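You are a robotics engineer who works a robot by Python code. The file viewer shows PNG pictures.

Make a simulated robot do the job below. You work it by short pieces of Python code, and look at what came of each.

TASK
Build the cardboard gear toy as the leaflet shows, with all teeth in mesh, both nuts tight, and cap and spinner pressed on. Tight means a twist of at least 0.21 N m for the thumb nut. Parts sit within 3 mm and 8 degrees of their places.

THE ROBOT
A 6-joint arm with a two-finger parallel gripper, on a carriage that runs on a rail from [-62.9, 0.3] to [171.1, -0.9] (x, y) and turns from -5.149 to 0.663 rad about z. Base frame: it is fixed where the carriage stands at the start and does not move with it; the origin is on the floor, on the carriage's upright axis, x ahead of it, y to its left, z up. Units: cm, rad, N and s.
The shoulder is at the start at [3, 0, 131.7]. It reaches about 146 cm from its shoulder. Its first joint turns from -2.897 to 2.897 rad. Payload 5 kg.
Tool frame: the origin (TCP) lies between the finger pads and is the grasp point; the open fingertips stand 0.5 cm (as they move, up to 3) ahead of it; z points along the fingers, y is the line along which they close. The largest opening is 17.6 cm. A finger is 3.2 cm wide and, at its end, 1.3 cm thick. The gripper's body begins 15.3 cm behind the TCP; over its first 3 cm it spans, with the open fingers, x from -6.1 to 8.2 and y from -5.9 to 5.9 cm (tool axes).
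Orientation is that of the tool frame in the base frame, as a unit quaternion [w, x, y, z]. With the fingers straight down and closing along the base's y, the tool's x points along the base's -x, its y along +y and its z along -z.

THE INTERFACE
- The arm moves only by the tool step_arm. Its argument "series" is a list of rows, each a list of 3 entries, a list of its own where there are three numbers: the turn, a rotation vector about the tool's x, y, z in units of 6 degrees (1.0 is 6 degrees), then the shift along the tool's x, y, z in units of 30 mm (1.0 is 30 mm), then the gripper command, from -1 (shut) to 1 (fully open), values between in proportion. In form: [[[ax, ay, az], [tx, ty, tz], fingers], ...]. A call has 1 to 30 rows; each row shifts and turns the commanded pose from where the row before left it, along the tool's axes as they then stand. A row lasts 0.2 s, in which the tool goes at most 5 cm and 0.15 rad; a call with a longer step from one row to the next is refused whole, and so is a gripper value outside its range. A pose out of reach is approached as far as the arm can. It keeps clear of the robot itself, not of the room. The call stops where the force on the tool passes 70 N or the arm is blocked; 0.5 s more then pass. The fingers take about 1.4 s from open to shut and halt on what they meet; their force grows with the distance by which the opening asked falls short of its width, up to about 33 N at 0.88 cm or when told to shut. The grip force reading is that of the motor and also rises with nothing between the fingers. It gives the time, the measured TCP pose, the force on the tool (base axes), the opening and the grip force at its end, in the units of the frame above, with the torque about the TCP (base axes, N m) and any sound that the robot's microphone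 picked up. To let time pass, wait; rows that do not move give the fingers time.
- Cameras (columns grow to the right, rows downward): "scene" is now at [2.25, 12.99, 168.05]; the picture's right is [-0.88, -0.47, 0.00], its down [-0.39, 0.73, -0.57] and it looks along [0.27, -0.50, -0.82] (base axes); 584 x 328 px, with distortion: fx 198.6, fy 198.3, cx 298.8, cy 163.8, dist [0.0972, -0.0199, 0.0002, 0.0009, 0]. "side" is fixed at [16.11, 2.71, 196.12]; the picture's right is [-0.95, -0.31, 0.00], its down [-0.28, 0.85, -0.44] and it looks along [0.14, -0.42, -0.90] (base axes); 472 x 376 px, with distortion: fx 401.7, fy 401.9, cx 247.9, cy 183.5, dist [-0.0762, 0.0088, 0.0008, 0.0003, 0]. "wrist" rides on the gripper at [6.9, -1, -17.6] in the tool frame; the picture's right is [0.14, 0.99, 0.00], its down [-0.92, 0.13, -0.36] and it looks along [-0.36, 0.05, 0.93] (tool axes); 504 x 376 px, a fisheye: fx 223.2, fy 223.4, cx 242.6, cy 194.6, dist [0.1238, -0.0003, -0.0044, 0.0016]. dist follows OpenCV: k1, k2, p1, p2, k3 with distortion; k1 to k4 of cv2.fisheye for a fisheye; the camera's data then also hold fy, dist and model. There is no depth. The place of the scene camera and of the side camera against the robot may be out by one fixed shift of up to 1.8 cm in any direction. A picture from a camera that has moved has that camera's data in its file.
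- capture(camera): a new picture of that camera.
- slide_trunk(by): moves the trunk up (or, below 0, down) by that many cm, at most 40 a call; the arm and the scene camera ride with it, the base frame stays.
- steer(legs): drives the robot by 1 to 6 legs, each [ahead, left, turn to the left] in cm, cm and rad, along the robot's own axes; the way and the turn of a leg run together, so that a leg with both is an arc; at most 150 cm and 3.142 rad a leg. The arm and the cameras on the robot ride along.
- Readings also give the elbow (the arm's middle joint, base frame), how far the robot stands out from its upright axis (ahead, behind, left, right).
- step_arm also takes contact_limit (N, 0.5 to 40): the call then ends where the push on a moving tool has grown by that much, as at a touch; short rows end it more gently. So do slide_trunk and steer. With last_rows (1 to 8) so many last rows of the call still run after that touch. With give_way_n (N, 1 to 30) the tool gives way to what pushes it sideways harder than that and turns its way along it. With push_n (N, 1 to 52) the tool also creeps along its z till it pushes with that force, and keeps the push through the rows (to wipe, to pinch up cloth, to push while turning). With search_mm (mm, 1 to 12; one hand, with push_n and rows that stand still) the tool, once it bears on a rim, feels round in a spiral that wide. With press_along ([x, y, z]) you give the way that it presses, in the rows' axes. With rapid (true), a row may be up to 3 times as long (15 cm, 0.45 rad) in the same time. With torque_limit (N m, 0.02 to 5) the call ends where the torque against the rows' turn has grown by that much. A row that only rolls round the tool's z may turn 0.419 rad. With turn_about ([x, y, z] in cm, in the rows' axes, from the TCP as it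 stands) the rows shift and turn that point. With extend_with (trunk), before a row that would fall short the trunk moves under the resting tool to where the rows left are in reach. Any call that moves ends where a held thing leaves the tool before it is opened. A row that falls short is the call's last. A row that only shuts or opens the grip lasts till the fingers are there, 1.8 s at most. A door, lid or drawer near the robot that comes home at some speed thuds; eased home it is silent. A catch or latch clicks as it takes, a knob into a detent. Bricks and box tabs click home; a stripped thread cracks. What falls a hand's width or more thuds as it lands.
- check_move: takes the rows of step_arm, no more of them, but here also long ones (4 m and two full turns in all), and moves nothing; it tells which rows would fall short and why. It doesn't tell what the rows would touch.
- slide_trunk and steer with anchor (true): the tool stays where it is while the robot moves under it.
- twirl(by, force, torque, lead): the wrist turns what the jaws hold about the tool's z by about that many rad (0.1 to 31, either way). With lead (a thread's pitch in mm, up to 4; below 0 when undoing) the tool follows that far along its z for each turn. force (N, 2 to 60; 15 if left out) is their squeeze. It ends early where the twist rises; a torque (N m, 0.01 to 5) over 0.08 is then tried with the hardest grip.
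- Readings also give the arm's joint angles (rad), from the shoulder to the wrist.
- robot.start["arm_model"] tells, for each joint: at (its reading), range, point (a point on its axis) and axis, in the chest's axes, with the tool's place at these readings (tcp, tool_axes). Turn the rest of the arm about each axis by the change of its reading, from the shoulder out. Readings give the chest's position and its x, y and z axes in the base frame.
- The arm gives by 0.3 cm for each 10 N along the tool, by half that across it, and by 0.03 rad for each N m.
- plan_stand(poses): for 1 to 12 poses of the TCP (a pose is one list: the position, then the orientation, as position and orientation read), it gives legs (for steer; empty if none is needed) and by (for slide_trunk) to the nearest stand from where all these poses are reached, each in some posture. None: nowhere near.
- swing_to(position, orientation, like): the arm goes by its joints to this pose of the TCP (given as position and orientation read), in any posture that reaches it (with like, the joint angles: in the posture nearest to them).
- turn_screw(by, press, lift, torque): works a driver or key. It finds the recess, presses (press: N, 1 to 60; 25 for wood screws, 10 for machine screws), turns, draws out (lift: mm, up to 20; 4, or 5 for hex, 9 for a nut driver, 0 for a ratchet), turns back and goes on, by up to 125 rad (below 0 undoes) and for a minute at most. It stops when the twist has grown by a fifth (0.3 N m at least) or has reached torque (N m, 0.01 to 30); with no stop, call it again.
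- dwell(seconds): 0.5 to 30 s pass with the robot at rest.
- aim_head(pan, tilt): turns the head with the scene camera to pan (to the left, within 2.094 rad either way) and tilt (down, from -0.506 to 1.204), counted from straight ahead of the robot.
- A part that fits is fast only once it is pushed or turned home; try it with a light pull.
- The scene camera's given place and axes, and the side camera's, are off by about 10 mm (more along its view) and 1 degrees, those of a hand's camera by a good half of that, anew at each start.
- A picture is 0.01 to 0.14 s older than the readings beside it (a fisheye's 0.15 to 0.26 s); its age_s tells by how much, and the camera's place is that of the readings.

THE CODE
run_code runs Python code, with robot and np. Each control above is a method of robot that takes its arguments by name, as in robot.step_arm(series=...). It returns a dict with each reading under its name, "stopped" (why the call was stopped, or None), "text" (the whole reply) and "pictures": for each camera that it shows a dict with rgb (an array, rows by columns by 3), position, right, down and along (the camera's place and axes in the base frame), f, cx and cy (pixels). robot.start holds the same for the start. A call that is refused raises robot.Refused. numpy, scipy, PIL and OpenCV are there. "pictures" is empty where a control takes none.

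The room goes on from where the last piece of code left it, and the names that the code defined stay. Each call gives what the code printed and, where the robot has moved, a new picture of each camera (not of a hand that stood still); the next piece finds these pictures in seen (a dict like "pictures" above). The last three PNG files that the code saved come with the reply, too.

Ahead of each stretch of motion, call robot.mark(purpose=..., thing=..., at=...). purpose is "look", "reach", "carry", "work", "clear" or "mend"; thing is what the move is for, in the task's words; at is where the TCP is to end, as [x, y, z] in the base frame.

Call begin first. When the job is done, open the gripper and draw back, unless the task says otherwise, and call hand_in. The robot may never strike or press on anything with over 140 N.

Request:
begin()

```text
The code runs in /workdir/runs/start0.
t: 0.0
position: [67.31, 12.2, 113.23]
orientation: [0.0, 0.0, 1.0, 0.0]
force: [0.2, 0.3, 0.2]
wrist_torque: [0.04, 0.01, -0.03]
opening: 17.62
finger_force: 0.0
joint angles: [-0.187, 0.548, 0.0, 2.061, 0.0, 0.532, 0.187]
elbow: [39.85, 7.2, 184.61]
trunk travel left (down, up): [-28.4, 6.6]
robot x, y, heading: [-0.1, -0.35, -0.001]
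stands out: [194.1, 86.0, 30.3, 24.7]
chest position: [-0.15, 0.0, 131.7]
chest axes: [[1.0, 0.0, 0.0], [0.0, 1.0, 0.0], [0.0, 0.0, 1.0]]
head pan, tilt: [-1.082, 0.965]
at 0 s; pictures: scene, wrist, side
```

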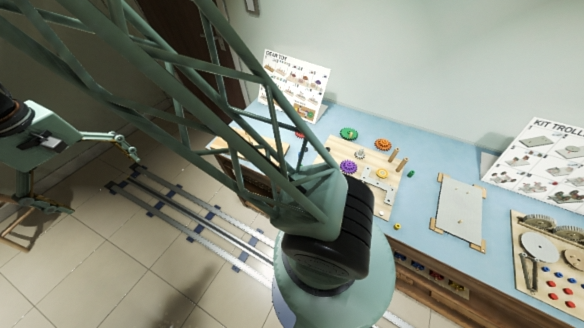

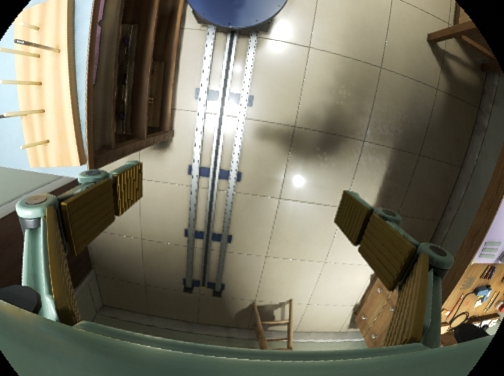

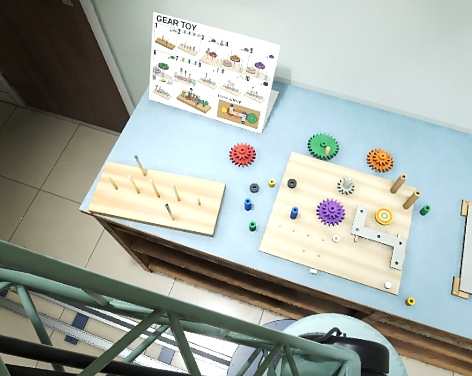

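```python
import numpy as np, cv2, os
from PIL import Image
print(robot.start.keys())
print(robot.start['arm_model'])
for k,v in robot.start['pictures'].items():
    print(k,{a:b for a,b in v.items() if a!='rgb'})
def crop(rgb,box,s,name):
    im=Image.fromarray(rgb).crop(box)
    im=im.resize((int(im.width*s),int(im.height*s)),Image.LANCZOS); im.save(name)
P=robot.start['pictures']
crop(P['side']['rgb'],(140,0,290,140),8,'a.png')
crop(P['side']['rgb'],(70,120,270,260),6,'b.png')
crop(P['side']['rgb'],(240,120,450,320),6,'c.png')
print(os.getcwd(), os.listdir('.'))
```

```text
dict_keys(['stopped', 'text', 't', 'position', 'orientation', 'force', 'wrist_torque', 'opening', 'finger_force', 'joint angles', 'elbow', 'trunk travel left (down, up)', 'robot x, y, heading', 'stands out', 'chest position', 'chest axes', 'head pan, tilt', 'pictures', 'arm_model'])
{'at': [-0.18623, 0.54873, 0.0, 2.06054, 0.0, 0.53215, 0.18623], 'range': [[-2.86234, 2.86234], [-1.46608, 2.05949], [0.0, 0.0], [0.03491, 2.56563], [-2.86234, 2.86234], [-2.00713, 2.00713], [-3.00197, 3.00197]], 'point': [[3.0, 0.0, -17.8], [3.0, 0.0, 0.0], [12.99, 1.88, 16.63], [40.08, 6.98, 53.07], [51.39, 9.11, 42.39], [67.34, 12.12, 14.82], [67.34, 12.12, 7.82]], 'axis': [[0.0, 0.0, -1.0], [-0.1851, 0.9827, 0.0], [0.0, 0.0, 0.0], [-0.1851, 0.9827, 0.0], [0.4987, 0.0939, -0.8617], [-0.1851, 0.9827, 0.0], [0.0001, 0.0, -1.0]], 'slides': [False, False, False, False, False, False, False], 'tcp': [67.35, 12.12, -18.48], 'tool_axes': [[-1.0, 0.0, -0.0001], [0.0, 1.0, 0.0], [0.0001, 0.0, -1.0]]}
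scene {'position': array([  2.25,  12.99, 168.05]), 'right': array([-0.8832, -0.4691,  0.    ]), 'down': array([-0.3855,  0.7258, -0.5698]), 'along': array([ 0.2673, -0.5032, -0.8218]), 'f': 198.6, 'cx': 298.8, 'cy': 163.8, 'fy': 198.3, 'dist': array([ 0.0972, -0.0199,  0.0002,  0.0009,  0.    ]), 'model': 'radial', 'age_s': 0.036}
wrist {'position': array([ 60.54,  11.1 , 130.83]), 'right': array([-1.386e-01,  9.903e-01,  1.000e-04]), 'down': array([0.9226, 0.1291, 0.3633]), 'along': array([ 0.3598,  0.0505, -0.9317]), 'f': 223.2, 'cx': 242.6, 'cy': 194.6, 'fy': 223.4, 'dist': array([ 0.1238, -0.0003, -0.0044,  0.0016]), 'model': 'fisheye', 'age_s': 0.182}
side {'position': array([ 16.11,   2.71, 196.12]), 'right': array([-0.9496, -0.3134,  0.    ]), 'down': array([-0.2815,  0.853 , -0.4395]), 'along': array([ 0.1378, -0.4174, -0.8982]), 'f': 401.7, 'cx': 247.9, 'cy': 183.5, 'fy': 401.9, 'dist': array([-0.0762,  0.0088,  0.0008,  0.0003,  0.    ]), 'model': 'radial', 'age_s': 0.038}
/workdir/runs/start0 ['now.json', '.link', '.new', 'a.png', '.mark', 'c.png', '.shown', 'printed.txt', 'pics', 'b.png']
at 0 s; pictures: a.png, b.png, c.png
```

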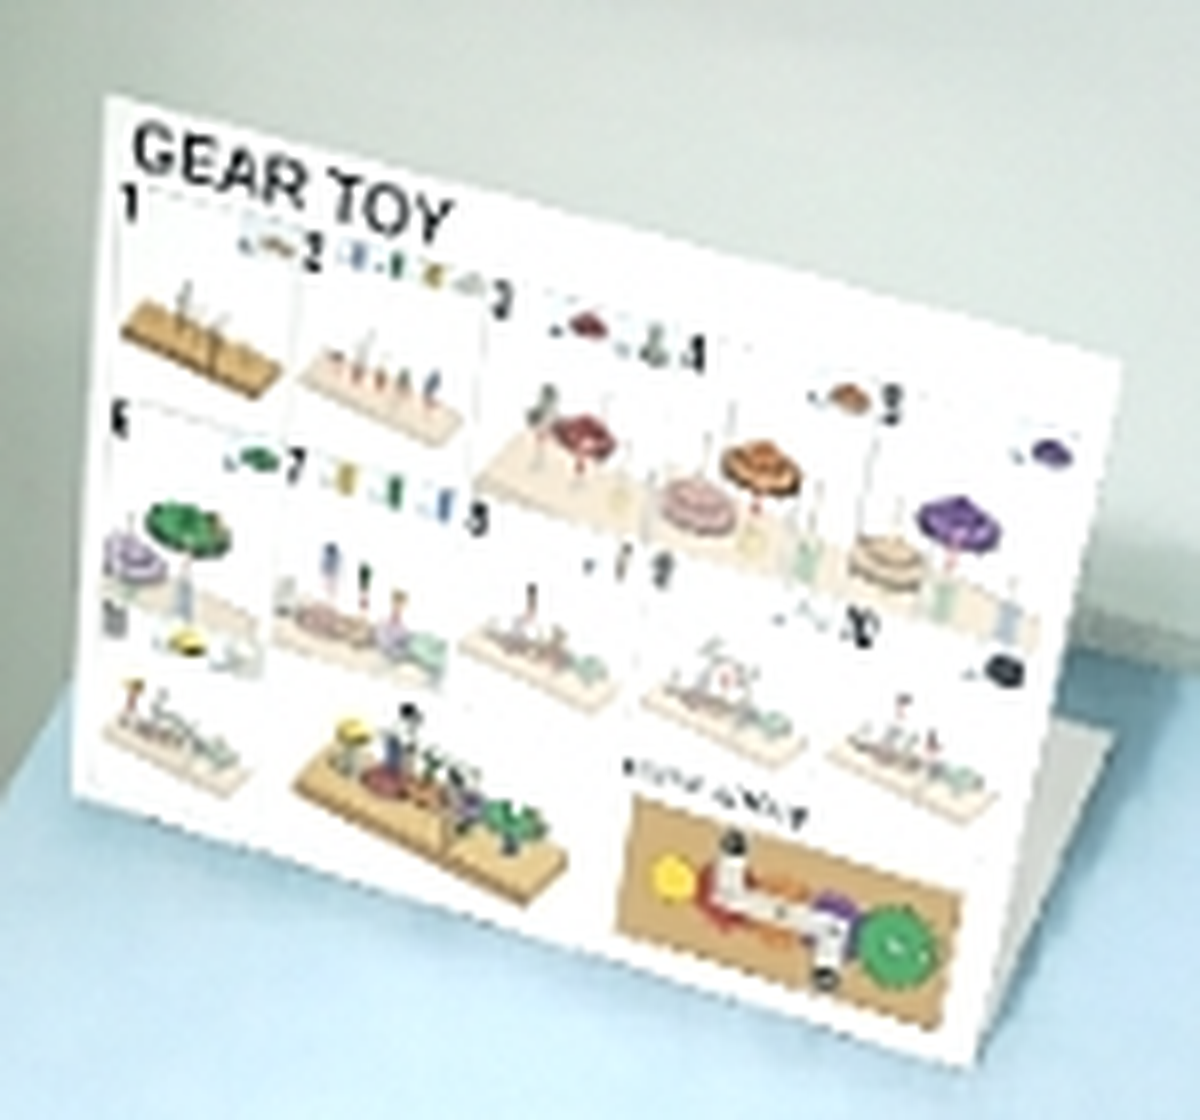

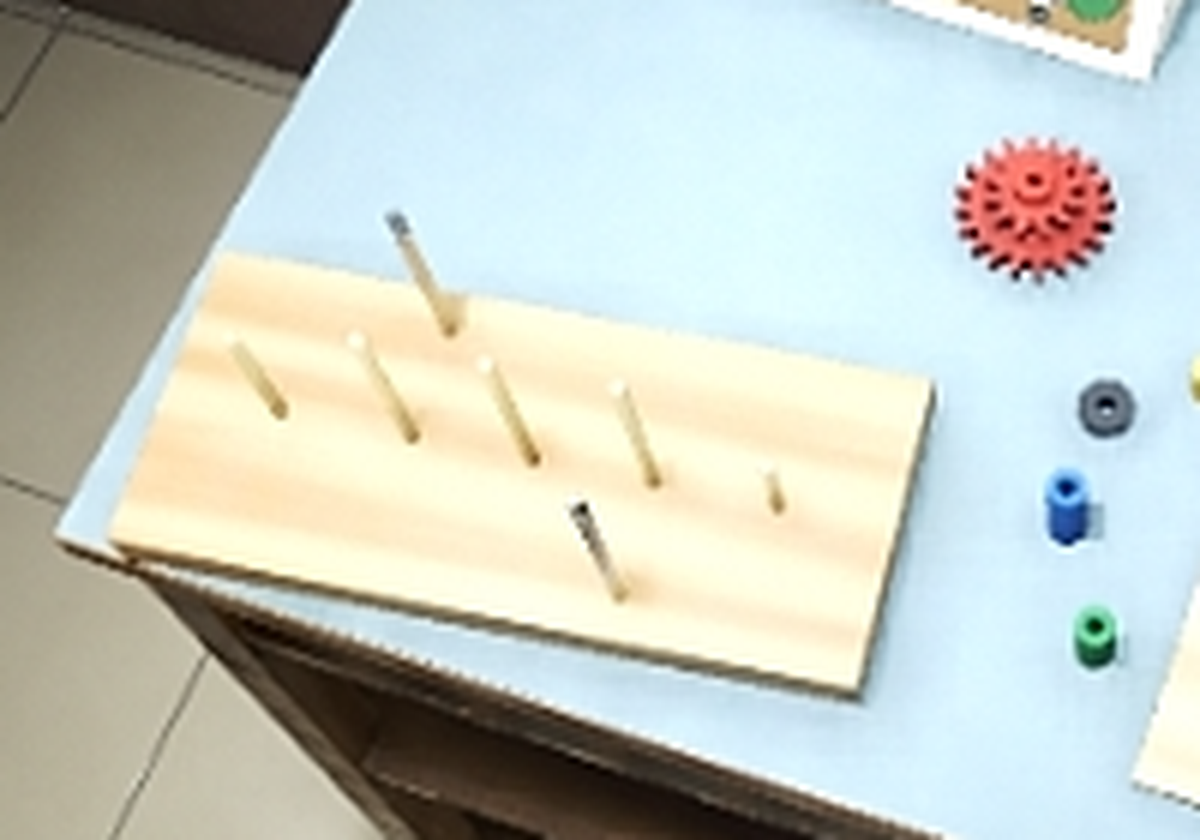

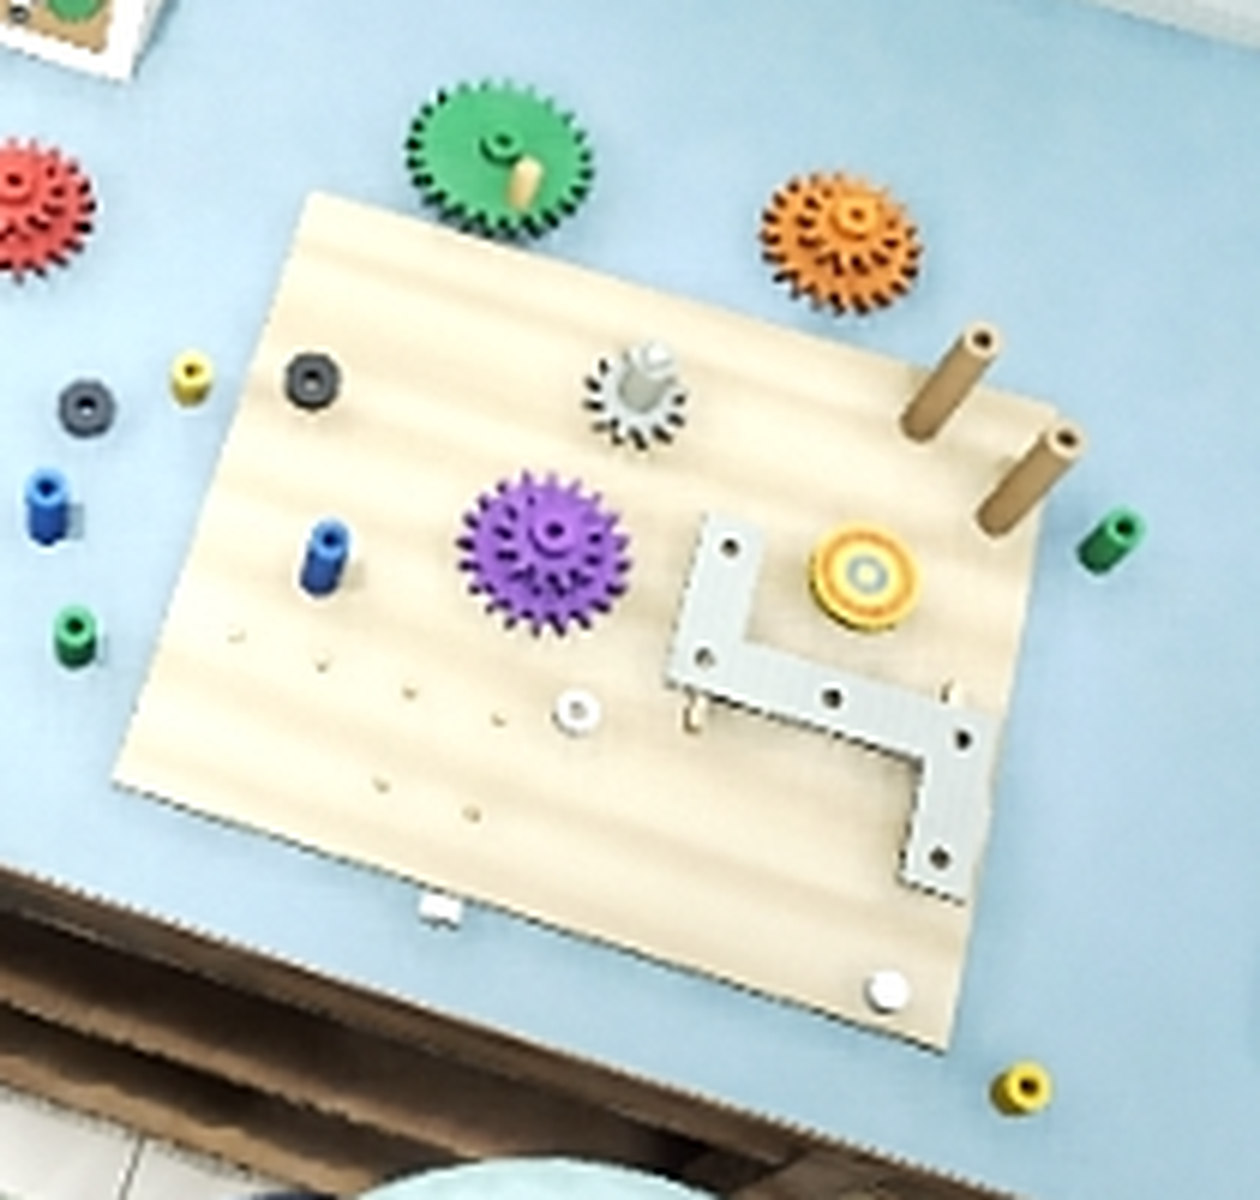

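```python
src = r'''
import numpy as np, cv2
from PIL import Image, ImageDraw
from scipy.spatial.transform import Rotation as Rot
def Kof(c): return np.array([[c['f'],0,c['cx']],[0,c['fy'],c['cy']],[0,0,1.]])
def Rof(c):
    R=np.array([c['right'],c['down'],c['along']],float).T
    u,s,vt=np.linalg.svd(R); return u@vt
def rays(c,px):
    px=np.array(px,float).reshape(-1,1,2)
    if c['model']=='fisheye':
        x=(px[:,0,0]-c['cx'])/c['f']; y=(px[:,0,1]-c['cy'])/c['fy']
        td=np.hypot(x,y); k=c['dist']; th=td.copy()
        for i in range(20):
            f=th*(1+k[0]*th**2+k[1]*th**4+k[2]*th**6+k[3]*th**8)-td
            df=1+3*k[0]*th**2+5*k[1]*th**4+7*k[2]*th**6+9*k[3]*th**8
            th=th-f/df
        s=np.sin(th)/np.maximum(td,1e-9)
        d=np.c_[x*s,y*s,np.cos(th)]
    else:
        u=cv2.undistortPoints(px,Kof(c),np.array(c['dist'],float)).reshape(-1,2)
        d=np.c_[u,np.ones(len(u))]
    d=d@Rof(c).T
    return d/np.linalg.norm(d,axis=1)[:,None]
def proj(c,X):
    X=np.array(X,float).reshape(-1,3)
    p=(X-c['position'])@Rof(c)
    if c['model']=='fisheye':
        r=np.hypot(p[:,0],p[:,1]); th=np.arctan2(r,p[:,2]); k=c['dist']
        td=th*(1+k[0]*th**2+k[1]*th**4+k[2]*th**6+k[3]*th**8)
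        s=td/np.maximum(r,1e-9)
        return np.c_[c['cx']+c['f']*p[:,0]*s,c['cy']+c['fy']*p[:,1]*s]
    x=p[:,0]/p[:,2];y=p[:,1]/p[:,2];k1,k2,p1,p2,k3=c['dist']
    r2=x*x+y*y; q=1+k1*r2+k2*r2**2+k3*r2**3
    xd=x*q+2*p1*x*y+p2*(r2+2*x*x); yd=y*q+p1*(r2+2*y*y)+2*p2*x*y
    return np.c_[c['cx']+c['f']*xd,c['cy']+c['fy']*yd]
def onz(c,px,z):
    d=rays(c,px); t=(z-c['position'][2])/d[:,2]
    return c['position']+d*t[:,None]
def tri(obs):
    A=np.zeros((3,3));b=np.zeros(3)
    for c,px in obs:
        d=rays(c,px)[0]; M=np.eye(3)-np.outer(d,d); A+=M;b+=M@c['position']
    X=np.linalg.solve(A,b)
    return X,[ (proj(c,X)[0]-np.array(px)).round(1).tolist() for c,px in obs]
def crop(rgb,box,s,name,grid=0,pts=None):
    if isinstance(rgb,dict): rgb=rgb['rgb']
    im=Image.fromarray(rgb).crop(box)
    im=im.resize((int(im.width*s),int(im.height*s)),Image.BICUBIC)
    d=ImageDraw.Draw(im)
    if grid:
        for x in range(-(-box[0]//grid)*grid,box[2],grid):
            X=(x+.5-box[0])*s; d.line([(X,0),(X,8)],fill=(255,0,0)); d.text((X+2,8),str(x),fill=(255,0,0))
            for y in range(-(-box[1]//grid)*grid,box[3],grid):
                Y=(y+.5-box[1])*s; d.ellipse([X-1,Y-1,X+1,Y+1],fill=(255,0,0))
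        for y in range(-(-box[1]//grid)*grid,box[3],grid):
            Y=(y+.5-box[1])*s; d.line([(0,Y),(8,Y)],fill=(255,0,0)); d.text((10,Y-5),str(y),fill=(255,0,0))
    if pts is not None:
        for x,y in np.array(pts).reshape(-1,2):
            X=(x+.5-box[0])*s;Y=(y+.5-box[1])*s; d.ellipse([X-1.5,Y-1.5,X+1.5,Y+1.5],fill=(255,0,255))
    if name: im.save(name)
    return im
def q2R(q): return Rot.from_quat([q[1],q[2],q[3],q[0]]).as_matrix()
def R2q(R):
    q=Rot.from_matrix(R).as_quat(); return [q[3],q[0],q[1],q[2]]
'''
open('lib.py','w').write(src); exec(src)
crop(P['scene'],(190,40,440,240),5,'a.png',grid=20)
S=P['side'];C=P['scene']
for n,a,b in [('green',(323.3,145.8),(348.5,133.5)),('orange',(380,160),(383,144)),('yellow',(410,301),(397,226)),('purple',(331,211),(348,166)),('spinner',(384,215.5),(382,173))]:
    print(n,tri([(S,a),(C,b)]))
```

```text
green (array([ 14.26220392, -69.521643  ,  84.90414135]), [[-0.1, 0.0], [0.1, -0.0]])
orange (array([ -4.36133472, -69.79347982,  85.59784257]), [[0.4, -0.1], [-0.3, 0.0]])
yellow (array([-19.96134874, -28.51636419,  86.4463342 ]), [[0.9, 0.0], [-0.6, -0.1]])
purple (array([  6.7759313 , -47.63469983,  85.84902091]), [[-0.0, 0.0], [0.0, -0.0]])
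spinner (array([ -8.68005348, -51.10651763,  86.05685053]), [[0.4, -0.0], [-0.2, 0.0]])
at 0 s; pictures: a.png
```

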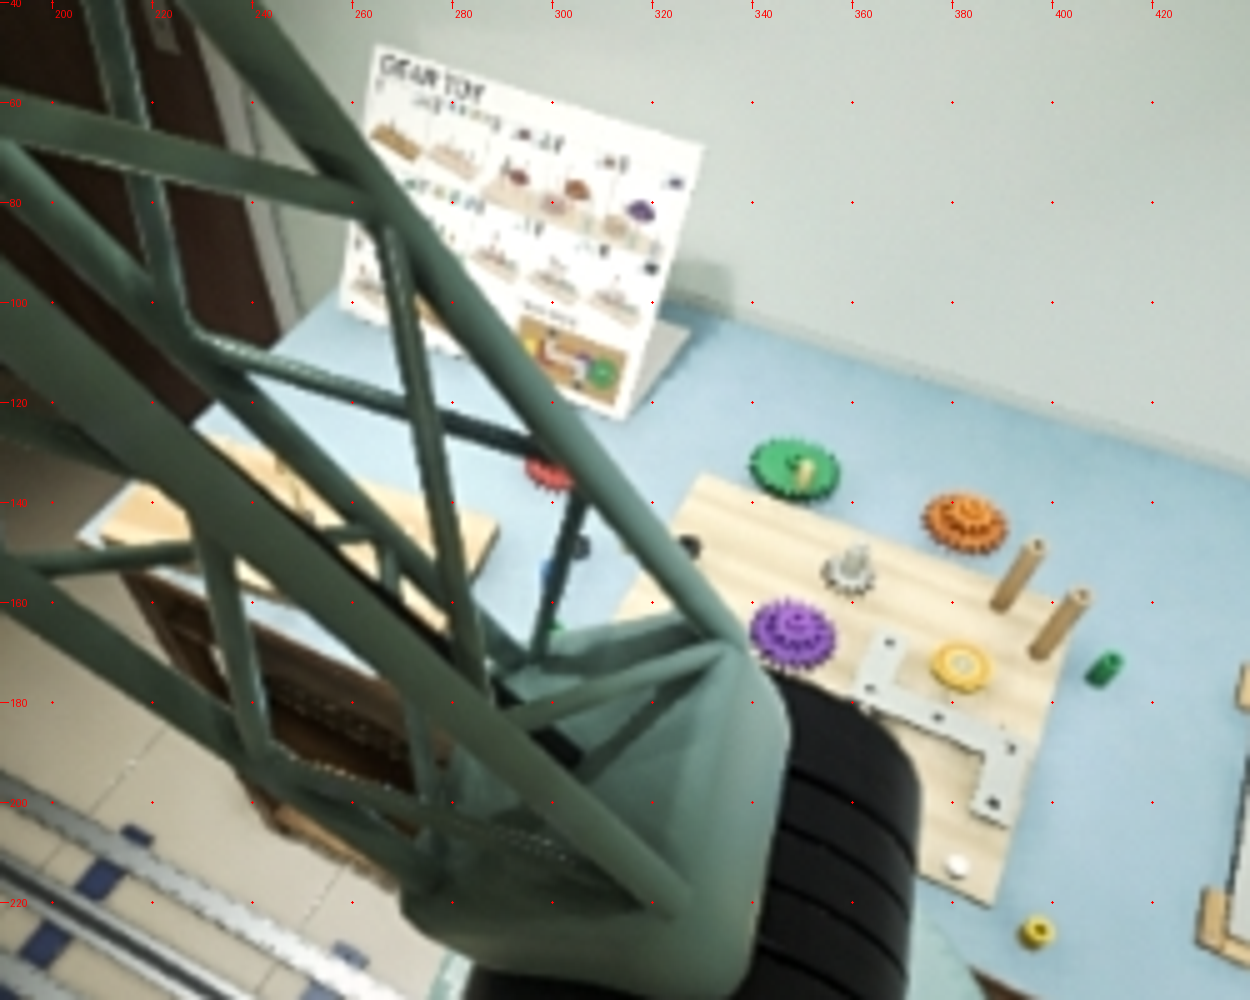

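```python
def cb(x,y): return (70+x/6-.5,120+y/6-.5)
def cc(x,y): return (240+x/6-.5,120+y/6-.5)
def ca(x,y): return (140+x/8-.5,y/8-.5)
for n,p,z in [('base c1',cb(222,254),85.5),('base c2',cb(934,380),85.5),('base c3',cb(862,692),85.5),('base c4',cb(108,540),85.5),
 ('A',cb(282,415),85.5),('B',cb(413,440),85.5),('C',cb(533,461),85.5),('D',cb(654,486),85.5),('E',cb(778,511),85.5),('P1',cb(452,333),85.5),('P2',cb(621,598),85.5),
 ('red',cb(1035,210),85),('nut1',cb(1106,408),85),('blue1',cb(1066,535),84),('green1',cb(1095,655),84),('yel1',cc(190,392),84),('nut2',cc(312,380),85.5),('blue2',cc(318,585),84.5),
 ('green gear',cc(500,160),85),('orange',cc(842,243),85),('pinion',cc(636,400),85.5),('purple',cc(545,553),85.5),('spinner',cc(866,575),86),('tube1',cc(918,430),84.5),('tube2',cc(995,522),84.5),('green2',cc(1097,560),84),
 ('washer',cc(577,710),85),('cap?',cc(887,992),85),('yel2',cc(1015,1098),84),('white?',cc(440,910),84.5),
 ('leaf bl',ca(72,797),84),('leaf br',ca(975,1068),84),('tray1',cc(315,192),84.5),('tray2',cc(1055,410),84.5),('tray3',cc(947,1048),84.5),('tray4',cc(112,780),84.5)]:
    print(n,onz(S,p,z)[0].round(1))
print(tri([(S,ca(106,93)),(C,(190+376/5-.5,40+43/5-.5))]),tri([(S,ca(1120,358)),(C,(190+704/5-.5,40+147/5-.5))]),tri([(S,ca(975,1068)),(C,(190+624/5-.5,40+420/5-.5))]))
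import time
print([m for m in dir(robot) if not m.startswith('_')])
```

```text
base c1 [ 78.2 -41.9  85.5]
base c2 [ 39.8 -46.7  85.5]
base c3 [ 37.4 -29.9  85.5]
base c4 [ 76.2 -25.3  85.5]
A [ 70.9 -34.4  85.5]
B [ 63.8 -35.2  85.5]
C [ 57.5 -36.1  85.5]
D [ 51.1 -36.7  85.5]
E [ 44.7 -37.4  85.5]
P1 [ 64.5 -41.4  85.5]
P2 [ 50.4 -30.7  85.5]
red [ 38.2 -58.1  85. ]
nut1 [ 31.  -48.2  85. ]
blue1 [ 30.9 -41.3  84. ]
green1 [ 27.5 -35.7  84. ]
yel1 [ 26.3 -51.2  84. ]
nut2 [ 20.4 -53.1  85.5]
blue2 [ 17.2 -42.8  84.5]
green gear [ 14.3 -69.3  85. ]
orange [ -4.3 -70.1  85. ]
pinion [  4.3 -57.2  85.5]
purple [  6.9 -47.5  85.5]
spinner [ -8.5 -51.1  86. ]
tube1 [-10.1 -60.7  84.5]
tube2 [-14.7 -56.8  84.5]
green2 [-20.2 -56.6  84. ]
washer [  3.5 -40.3  85. ]
cap? [-13.4 -31.4  85. ]
yel2 [-20.2 -28.6  84. ]
white? [  7.3 -28.9  84.5]
leaf bl [ 76.6 -69.7  84. ]
leaf br [ 34.9 -68.5  84. ]
tray1 [ 23.3 -64.5  84.5]
tray2 [-16.8 -64.1  84.5]
tray3 [-16.7 -29.8  84.5]
tray4 [ 23.8 -30.1  84.5]
(array([ 76.20790871, -84.7869067 , 109.6718322 ]), [[-0.2, 0.1], [0.1, -0.0]]) (array([ 34.83405673, -83.18370563, 109.7808854 ]), [[-0.2, 0.1], [0.1, -0.0]]) (array([ 34.81692977, -67.9489346 ,  84.78795177]), [[-0.2, 0.1], [0.1, -0.0]])
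['Refused', 'start']
at 0 s; pictures: none, as the robot has not moved
```

```python
src2 = r'''
import pickle, time
from scipy.spatial.transform import Slerp
def Rdown(h,tilt=0.):
    # h: heading (deg) of the tool's -x in the base; tilt (deg): fingers lean toward that heading
    R0=np.array([[-1,0,0],[0,1,0],[0,0,-1.]])
    return Rot.from_euler('z',h,degrees=True).as_matrix()@Rot.from_euler('y',-tilt,degrees=True).as_matrix()@R0
class St: pass
def upd(r,show=True):
    st.r=r; st.p=np.array(r['position'],float); st.R=q2R(r['orientation']); st.open=r['opening']
    if show:
        h=np.degrees(np.arctan2(-st.R[1,0],-st.R[0,0]))
        print('t',r['t'],'p',r['position'],'h %.1f'%h,'z',st.R[:,2].round(3),'F',r['force'],'T',r['wrist_torque'],'open',r['opening'],r['finger_force'],'STOP' if r['stopped'] else '',r['stopped'] or '')
        keys=['t:','position:','orientation:','force:','wrist_torque:','opening:','finger_force:','joint angles:','elbow:','trunk travel','robot x, y','stands out','chest ','head pan']
        for l in r['text'].splitlines():
            if not any(l.startswith(k) for k in keys): print('   >',l)
    return r
def gof(w): return float(np.clip(w/17.6*2-1,-1,1))
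def dense(p0,R0,way,blend):
    ps=[np.array(p0,float)]+[np.array(w[0],float) for w in way]
    Rs=[R0]
    for w in way: Rs.append(Rs[-1] if w[1] is None else w[1])
    n=len(ps)
    sl=Slerp(np.arange(n),Rot.from_matrix(np.array(Rs)))
    L=[max(np.linalg.norm(ps[i+1]-ps[i]),1e-6) for i in range(n-1)]
    if np.isscalar(blend): blend=[blend]*(n-2)
    def lin(u):
        i=min(int(u),n-2); return ps[i]+(ps[i+1]-ps[i])*(u-i)
    U=np.linspace(0,n-1,200*(n-1)+1); Pp=np.array([lin(u) for u in U])
    for i in range(1,n-1):
        b=blend[i-1]
        if b<=0: continue
        a=min(b/L[i-1],.5); c=min(b/L[i],.5)
        A=lin(i-a);B=ps[i];Cc=lin(i+c)
        m=(U>i-a)&(U<i+c); u=U[m]
        t=np.where(u<i,.5*(u-(i-a))/a,.5+.5*(u-i)/c)[:,None]
        Pp[m]=(1-t)**2*A+2*t*(1-t)*B+t*t*Cc
    return U,Pp,sl
def plan(way,g=None,v=4.5,w=0.14,blend=5,p0=None,R0=None,ease=2.5):
    # way: [(p,R or None[,g])...]; returns rows
    p0=st.cp if p0 is None else p0; R0=st.cR if R0 is None else R0
    U,Pp,sl=dense(p0,R0,way,blend); RR=sl(U)
    dp=np.linalg.norm(np.diff(Pp,axis=0),axis=1); dr=(RR[:-1].inv()*RR[1:]).magnitude()
    s=np.r_[0,np.cumsum(np.maximum(dp/v,dr/w)+1e-9)]; S=s[-1]
    e=min(ease,np.sqrt(S*ease)) ; N=max(1,int(np.ceil(S+e)))
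    tt=np.linspace(0,1,2001); fe=min(e/N,.5)
    vel=np.minimum(1,np.minimum(tt,1-tt)/max(fe,1e-6)); cs=np.r_[0,np.cumsum((vel[1:]+vel[:-1])/2)]; cs/=cs[-1]
    ss=np.interp(np.arange(N+1)/N,tt,cs)*S
    uu=np.interp(ss,s,U); pp=np.array([np.interp(ss,s,Pp[:,k]) for k in range(3)]).T; rr=sl(uu).as_matrix()
    gs=[st.g]
    for k,x in enumerate(way): gs.append(x[2] if len(x)>2 else gs[-1])
    if g is not None: gs=[g]*len(gs)
    rows=[]
    for i in range(N):
        rv=Rot.from_matrix(rr[i].T@rr[i+1]).as_rotvec()/np.radians(6)
        tv=rr[i].T@(pp[i+1]-pp[i])/3
        rows.append([rv.round(5).tolist(),tv.round(5).tolist(),float(np.interp(uu[i+1],np.arange(len(gs)),gs))])
    return rows,pp[-1],rr[-1]
def run(rows,pe=None,Re=None,show=True,**kw):
    n=len(rows); k=int(np.ceil(n/30)); m=int(np.ceil(n/k))
    for i in range(0,n,m):
        r=robot.step_arm(series=rows[i:i+m],**kw)
        if r['stopped']: break
    upd(r,show); st.g=rows[-1][2]
    if r['stopped'] or pe is None or 'push_n' in kw or 'give_way_n' in kw: st.cp=st.p.copy(); st.cR=st.R.copy()
    else:
        st.cp=np.array(pe); st.cR=np.array(Re)
        if show: print('   err',(st.p-pe).round(2),np.degrees(Rot.from_matrix(st.R@Re.T).as_rotvec()).round(2))
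    st.log.append((r['t'],st.p.copy(),r['force'],r['opening']))
    return r
def go(way,g=None,v=4.5,w=0.14,blend=5,ease=2.5,show=True,**kw):
    rows,pe,Re=plan(way,g,v,w,blend,ease=ease)
    return run(rows,pe,Re,show,**kw)
def chk(way,**k):
    rows,pe,Re=plan(way,**k); print(len(rows),'rows')
    if len(rows)>30: rows,pe,Re=plan(way,v=9,w=.28,ease=1)
    r=robot.check_move(series=rows); print(r['text'])
def snap(name,cam='wrist'):
    r=robot.capture(camera=cam); c=r['pictures'][cam]; c=dict(c)
    c['tp']=st.p.copy(); c['tR']=st.R.copy(); c['open']=st.open
    IM[name]=c; pickle.dump(c,open('im_%s.pkl'%name,'wb')); return c
'''
open('lib2.py','w').write(src2); exec(src2)
st=St(); st.log=[]; IM={}
upd(robot.start); st.cp=st.p.copy(); st.cR=st.R.copy(); st.g=1.0
IM['side0']=P['side']; IM['scene0']=P['scene']; IM['w0']=dict(P['wrist'],tp=st.p.copy(),tR=st.R.copy(),open=17.6)
camt=st.R.T@(P['wrist']['position']-st.p); camR=st.R.T@Rof(P['wrist']); print(camt,camR)
n=np.array([0.033,0.852,0.522]); cen=np.array([55.5,-76.3,97.])
Rl=Rdown(-92,30); 
cam=cen+27*n+np.array([0,-1,2.])
pl=cam-Rl@camt; print(pl,(pl-cen)@n, Rl@camR[:,2])
W1=(np.array([58,-33,108.]),Rdown(-70,0))
chk([W1]); chk([W1,(pl,Rl)])
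```

```text
t 0.0 p [67.31, 12.2, 113.23] h -0.0 z [ 0.  0. -1.] F [0.2, 0.3, 0.2] T [0.04, 0.01, -0.03] open 17.62 0.0  
[  6.77  -1.1  -17.6 ] [[ 1.38620809e-01 -9.22675373e-01 -3.59797758e-01]
 [ 9.90345524e-01  1.29104640e-01  5.04750943e-02]
 [-1.20566368e-04 -3.63320998e-01  9.31664016e-01]]
[ 56.97859887 -68.98844913 101.23695289] 8.489924513037789 [ 0.02331257 -0.77871398 -0.62694583]
13 rows
every row is in reach
21 rows
every row is in reach
at 0 s; pictures: scene, wrist, side
```

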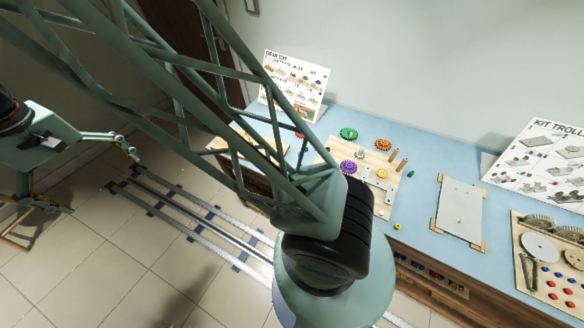

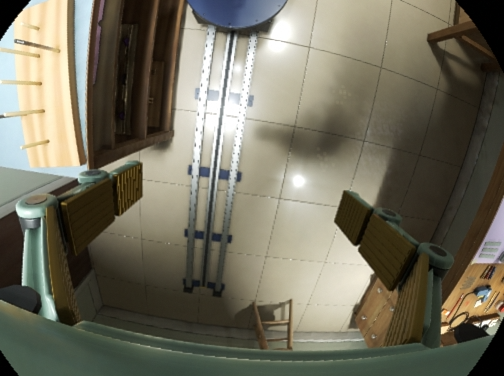

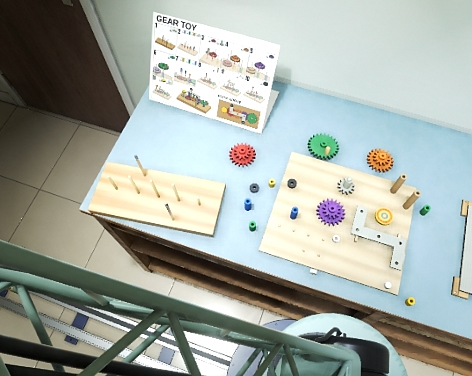

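```python
def height(c,foot,top,z0):
    F=onz(c,foot,z0)[0]; d=rays(c,top)[0]; t=((F-c['position'])[:2]@d[:2])/(d[:2]@d[:2]); return (c['position']+t*d)[2]-z0
for n_,f_,t_ in [('P1',(452,333),(395,215)),('A',(282,415),(235,342)),('B',(413,440),(355,341)),('E',(778,511),(769,468))]:
    print(n_,height(S,cb(*f_),cb(*t_),85.5))
W1=(np.array([58,-36,104.]),Rdown(-83,0))
robot.mark(purpose='look',thing='base board and leaflet',at=W1[0].tolist())
go([W1],g=1)
c=snap('w1'); crop(c,(0,0,504,376),2.5,'a.png',grid=20)
```

```text
P1 12.139445389323612
A 8.091579556325115
B 11.06370510231821
E 5.16219686114907
t 3.3 p [57.84, -36.18, 104.27] h -82.8 z [ 0.001  0.007 -1.   ] F [-0.7, -0.4, 0.3] T [0.01, -0.07, 0.0] open 17.62 0.1  
   > joints allow a turn about the tool's z of: [2.094, -3.84]
   err [-0.16 -0.18  0.27] [ 0.41 -0.06  0.22]
at 3 s; pictures: scene, wrist, side, a.png
```

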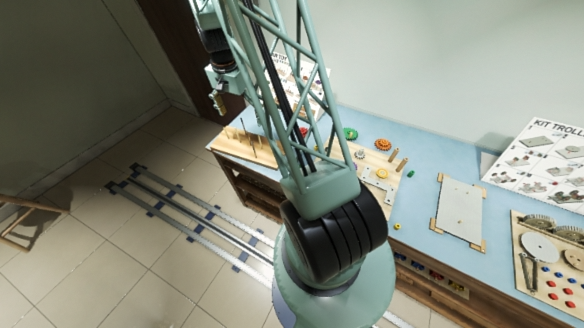

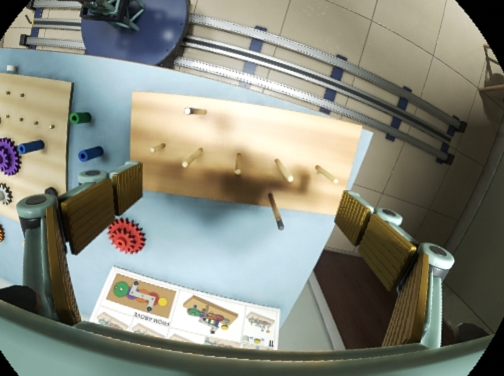

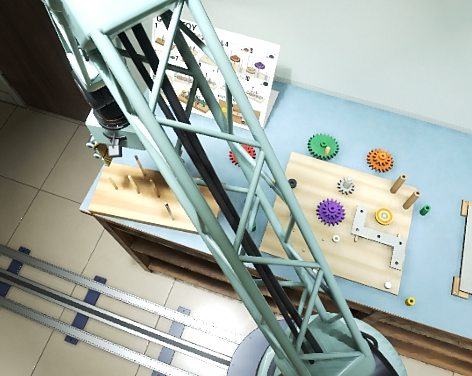

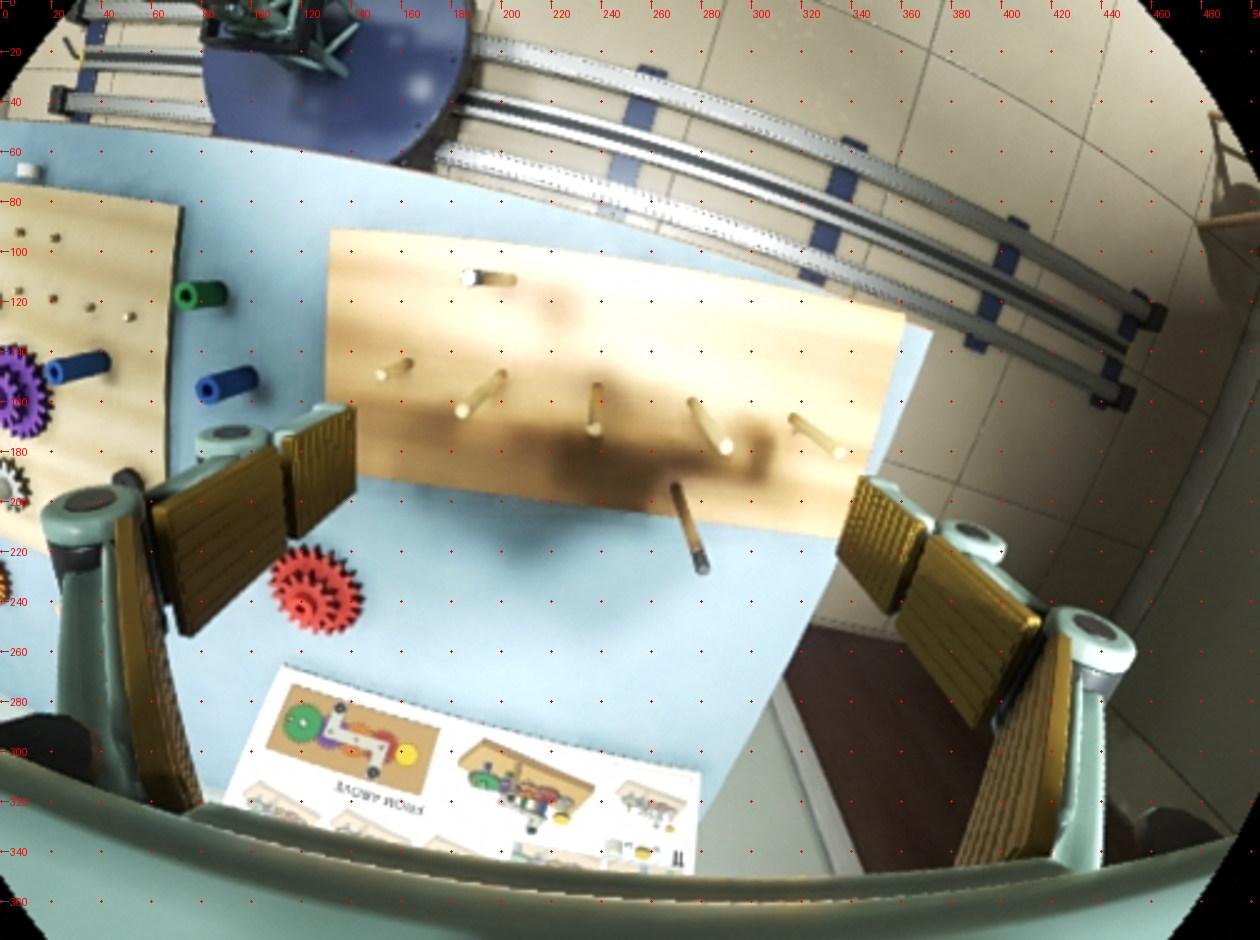

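```python
print(tri([(S,ca(975,1068)),(IM['w1'],(113,265.5))]),tri([(S,ca(72,797)),(IM['w1'],(279.5,308))]))
print(st.R.T@(IM['w1']['position']-st.p), st.r['joint angles'], st.r['chest position'], st.r['robot x, y, heading'])
robot.mark(purpose='look',thing='leaflet',at=pl.tolist())
go([(pl,Rl)],g=1)
c=snap('leaf1')
def rectify(c,o,ex,ey,W,H,s,name):
    u,v=np.meshgrid(np.arange(int(W*s))/s,np.arange(int(H*s))/s)
    X=np.array(o)+u[...,None]*np.array(ex)+v[...,None]*np.array(ey)
    px=proj(c,X.reshape(-1,3)).reshape(u.shape+(2,)).astype(np.float32)
    im=cv2.remap(c['rgb'],px[...,0],px[...,1],cv2.INTER_CUBIC)
    if name: Image.fromarray(im).save(name)
    return im
ex=np.array([-41.4,1.6,0]);ex/=np.linalg.norm(ex); ey=np.array([0.58,15.3,-25]);ey/=np.linalg.norm(ey)
o=np.array([76.2,-84.8,109.7])-2*ex-2*ey
rectify(c,o,ex,ey,46,34,32,'a.png');
```

```text
(array([ 35.06956015, -69.12405169,  82.9643618 ]), [[0.0, 0.1], [0.0, 0.1]]) (array([ 76.43557085, -69.63512963,  83.99643336]), [[0.4, 0.2], [0.6, 0.3]])
[  6.87520971  -0.9164012  -17.54423838] [0.586, 0.677, 0.0, 2.086, 0.021, 0.38, 0.84] [-0.15, -0.01, 131.7] [-0.1, -0.35, -0.001]
t 5.8 p [57.0, -69.08, 101.13] h -91.9 z [-0.016 -0.492 -0.87 ] F [0.8, 0.2, 0.5] T [0.01, -0.01, -0.03] open 17.62 0.0  
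   > joints allow a turn about the tool's z of: [0.873, -5.236]
   err [ 0.02 -0.09 -0.11] [ 0.49 -0.02  0.07]
at 6 s; pictures: scene, wrist, side, a.png
```

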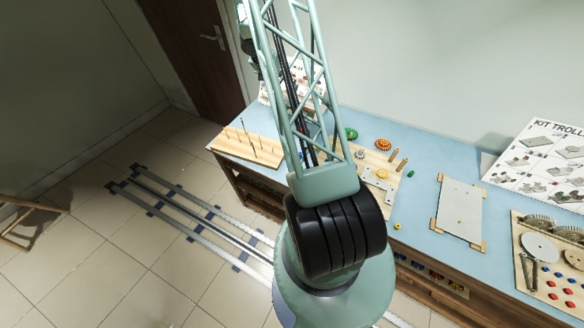

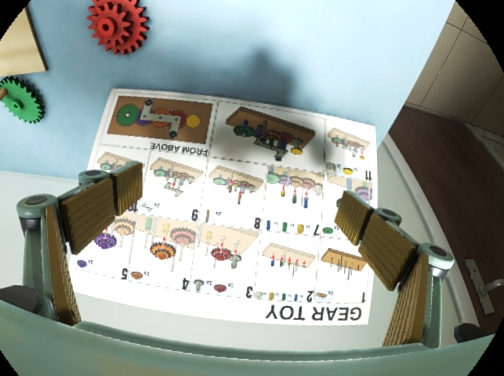

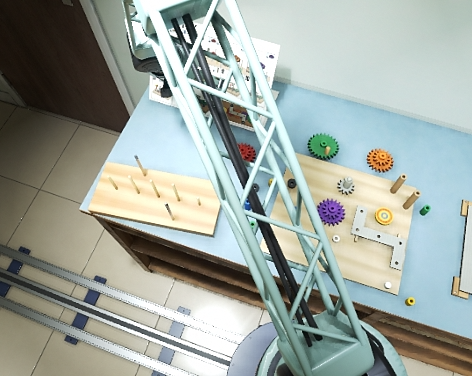

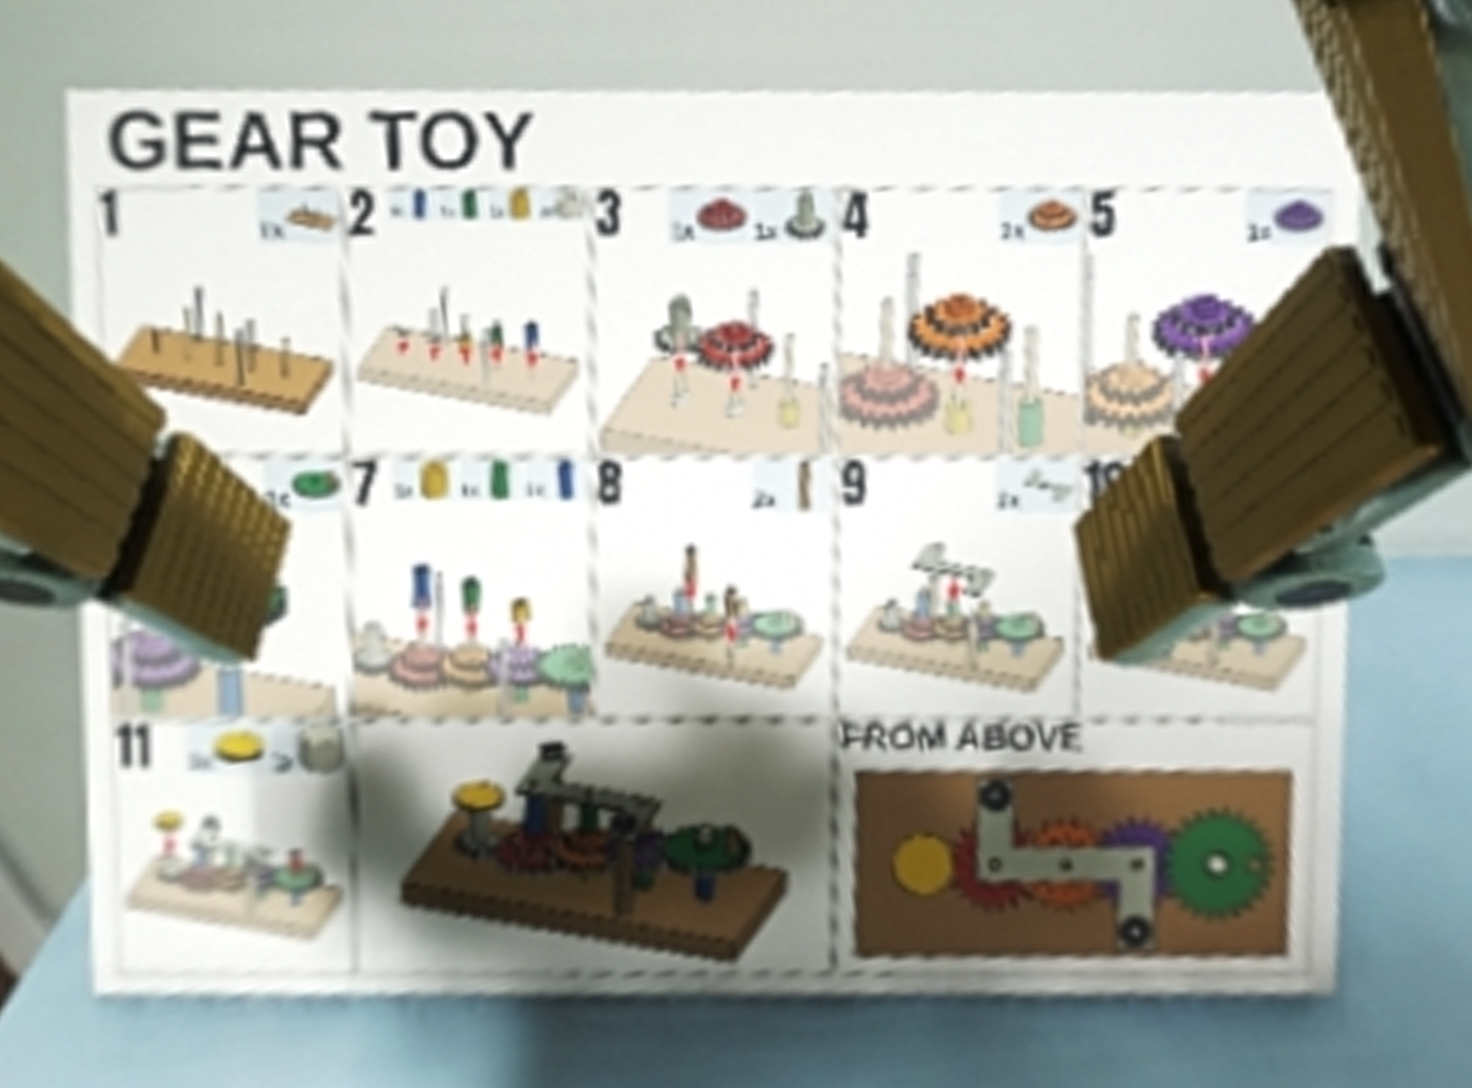

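```python
c=IM['leaf1']
rectify(c,o+2.5*ex+5.5*ey,ex,ey,24,9.5,64,'a.png')
rectify(c,o+10*ex+14*ey,ex,ey,24,9.5,64,'b.png')
rectify(c,o+2.5*ex+22*ey,ex,ey,24,9.5,64,'c.png');
```

```text
at 6 s; pictures: a.png, b.png, c.png
```

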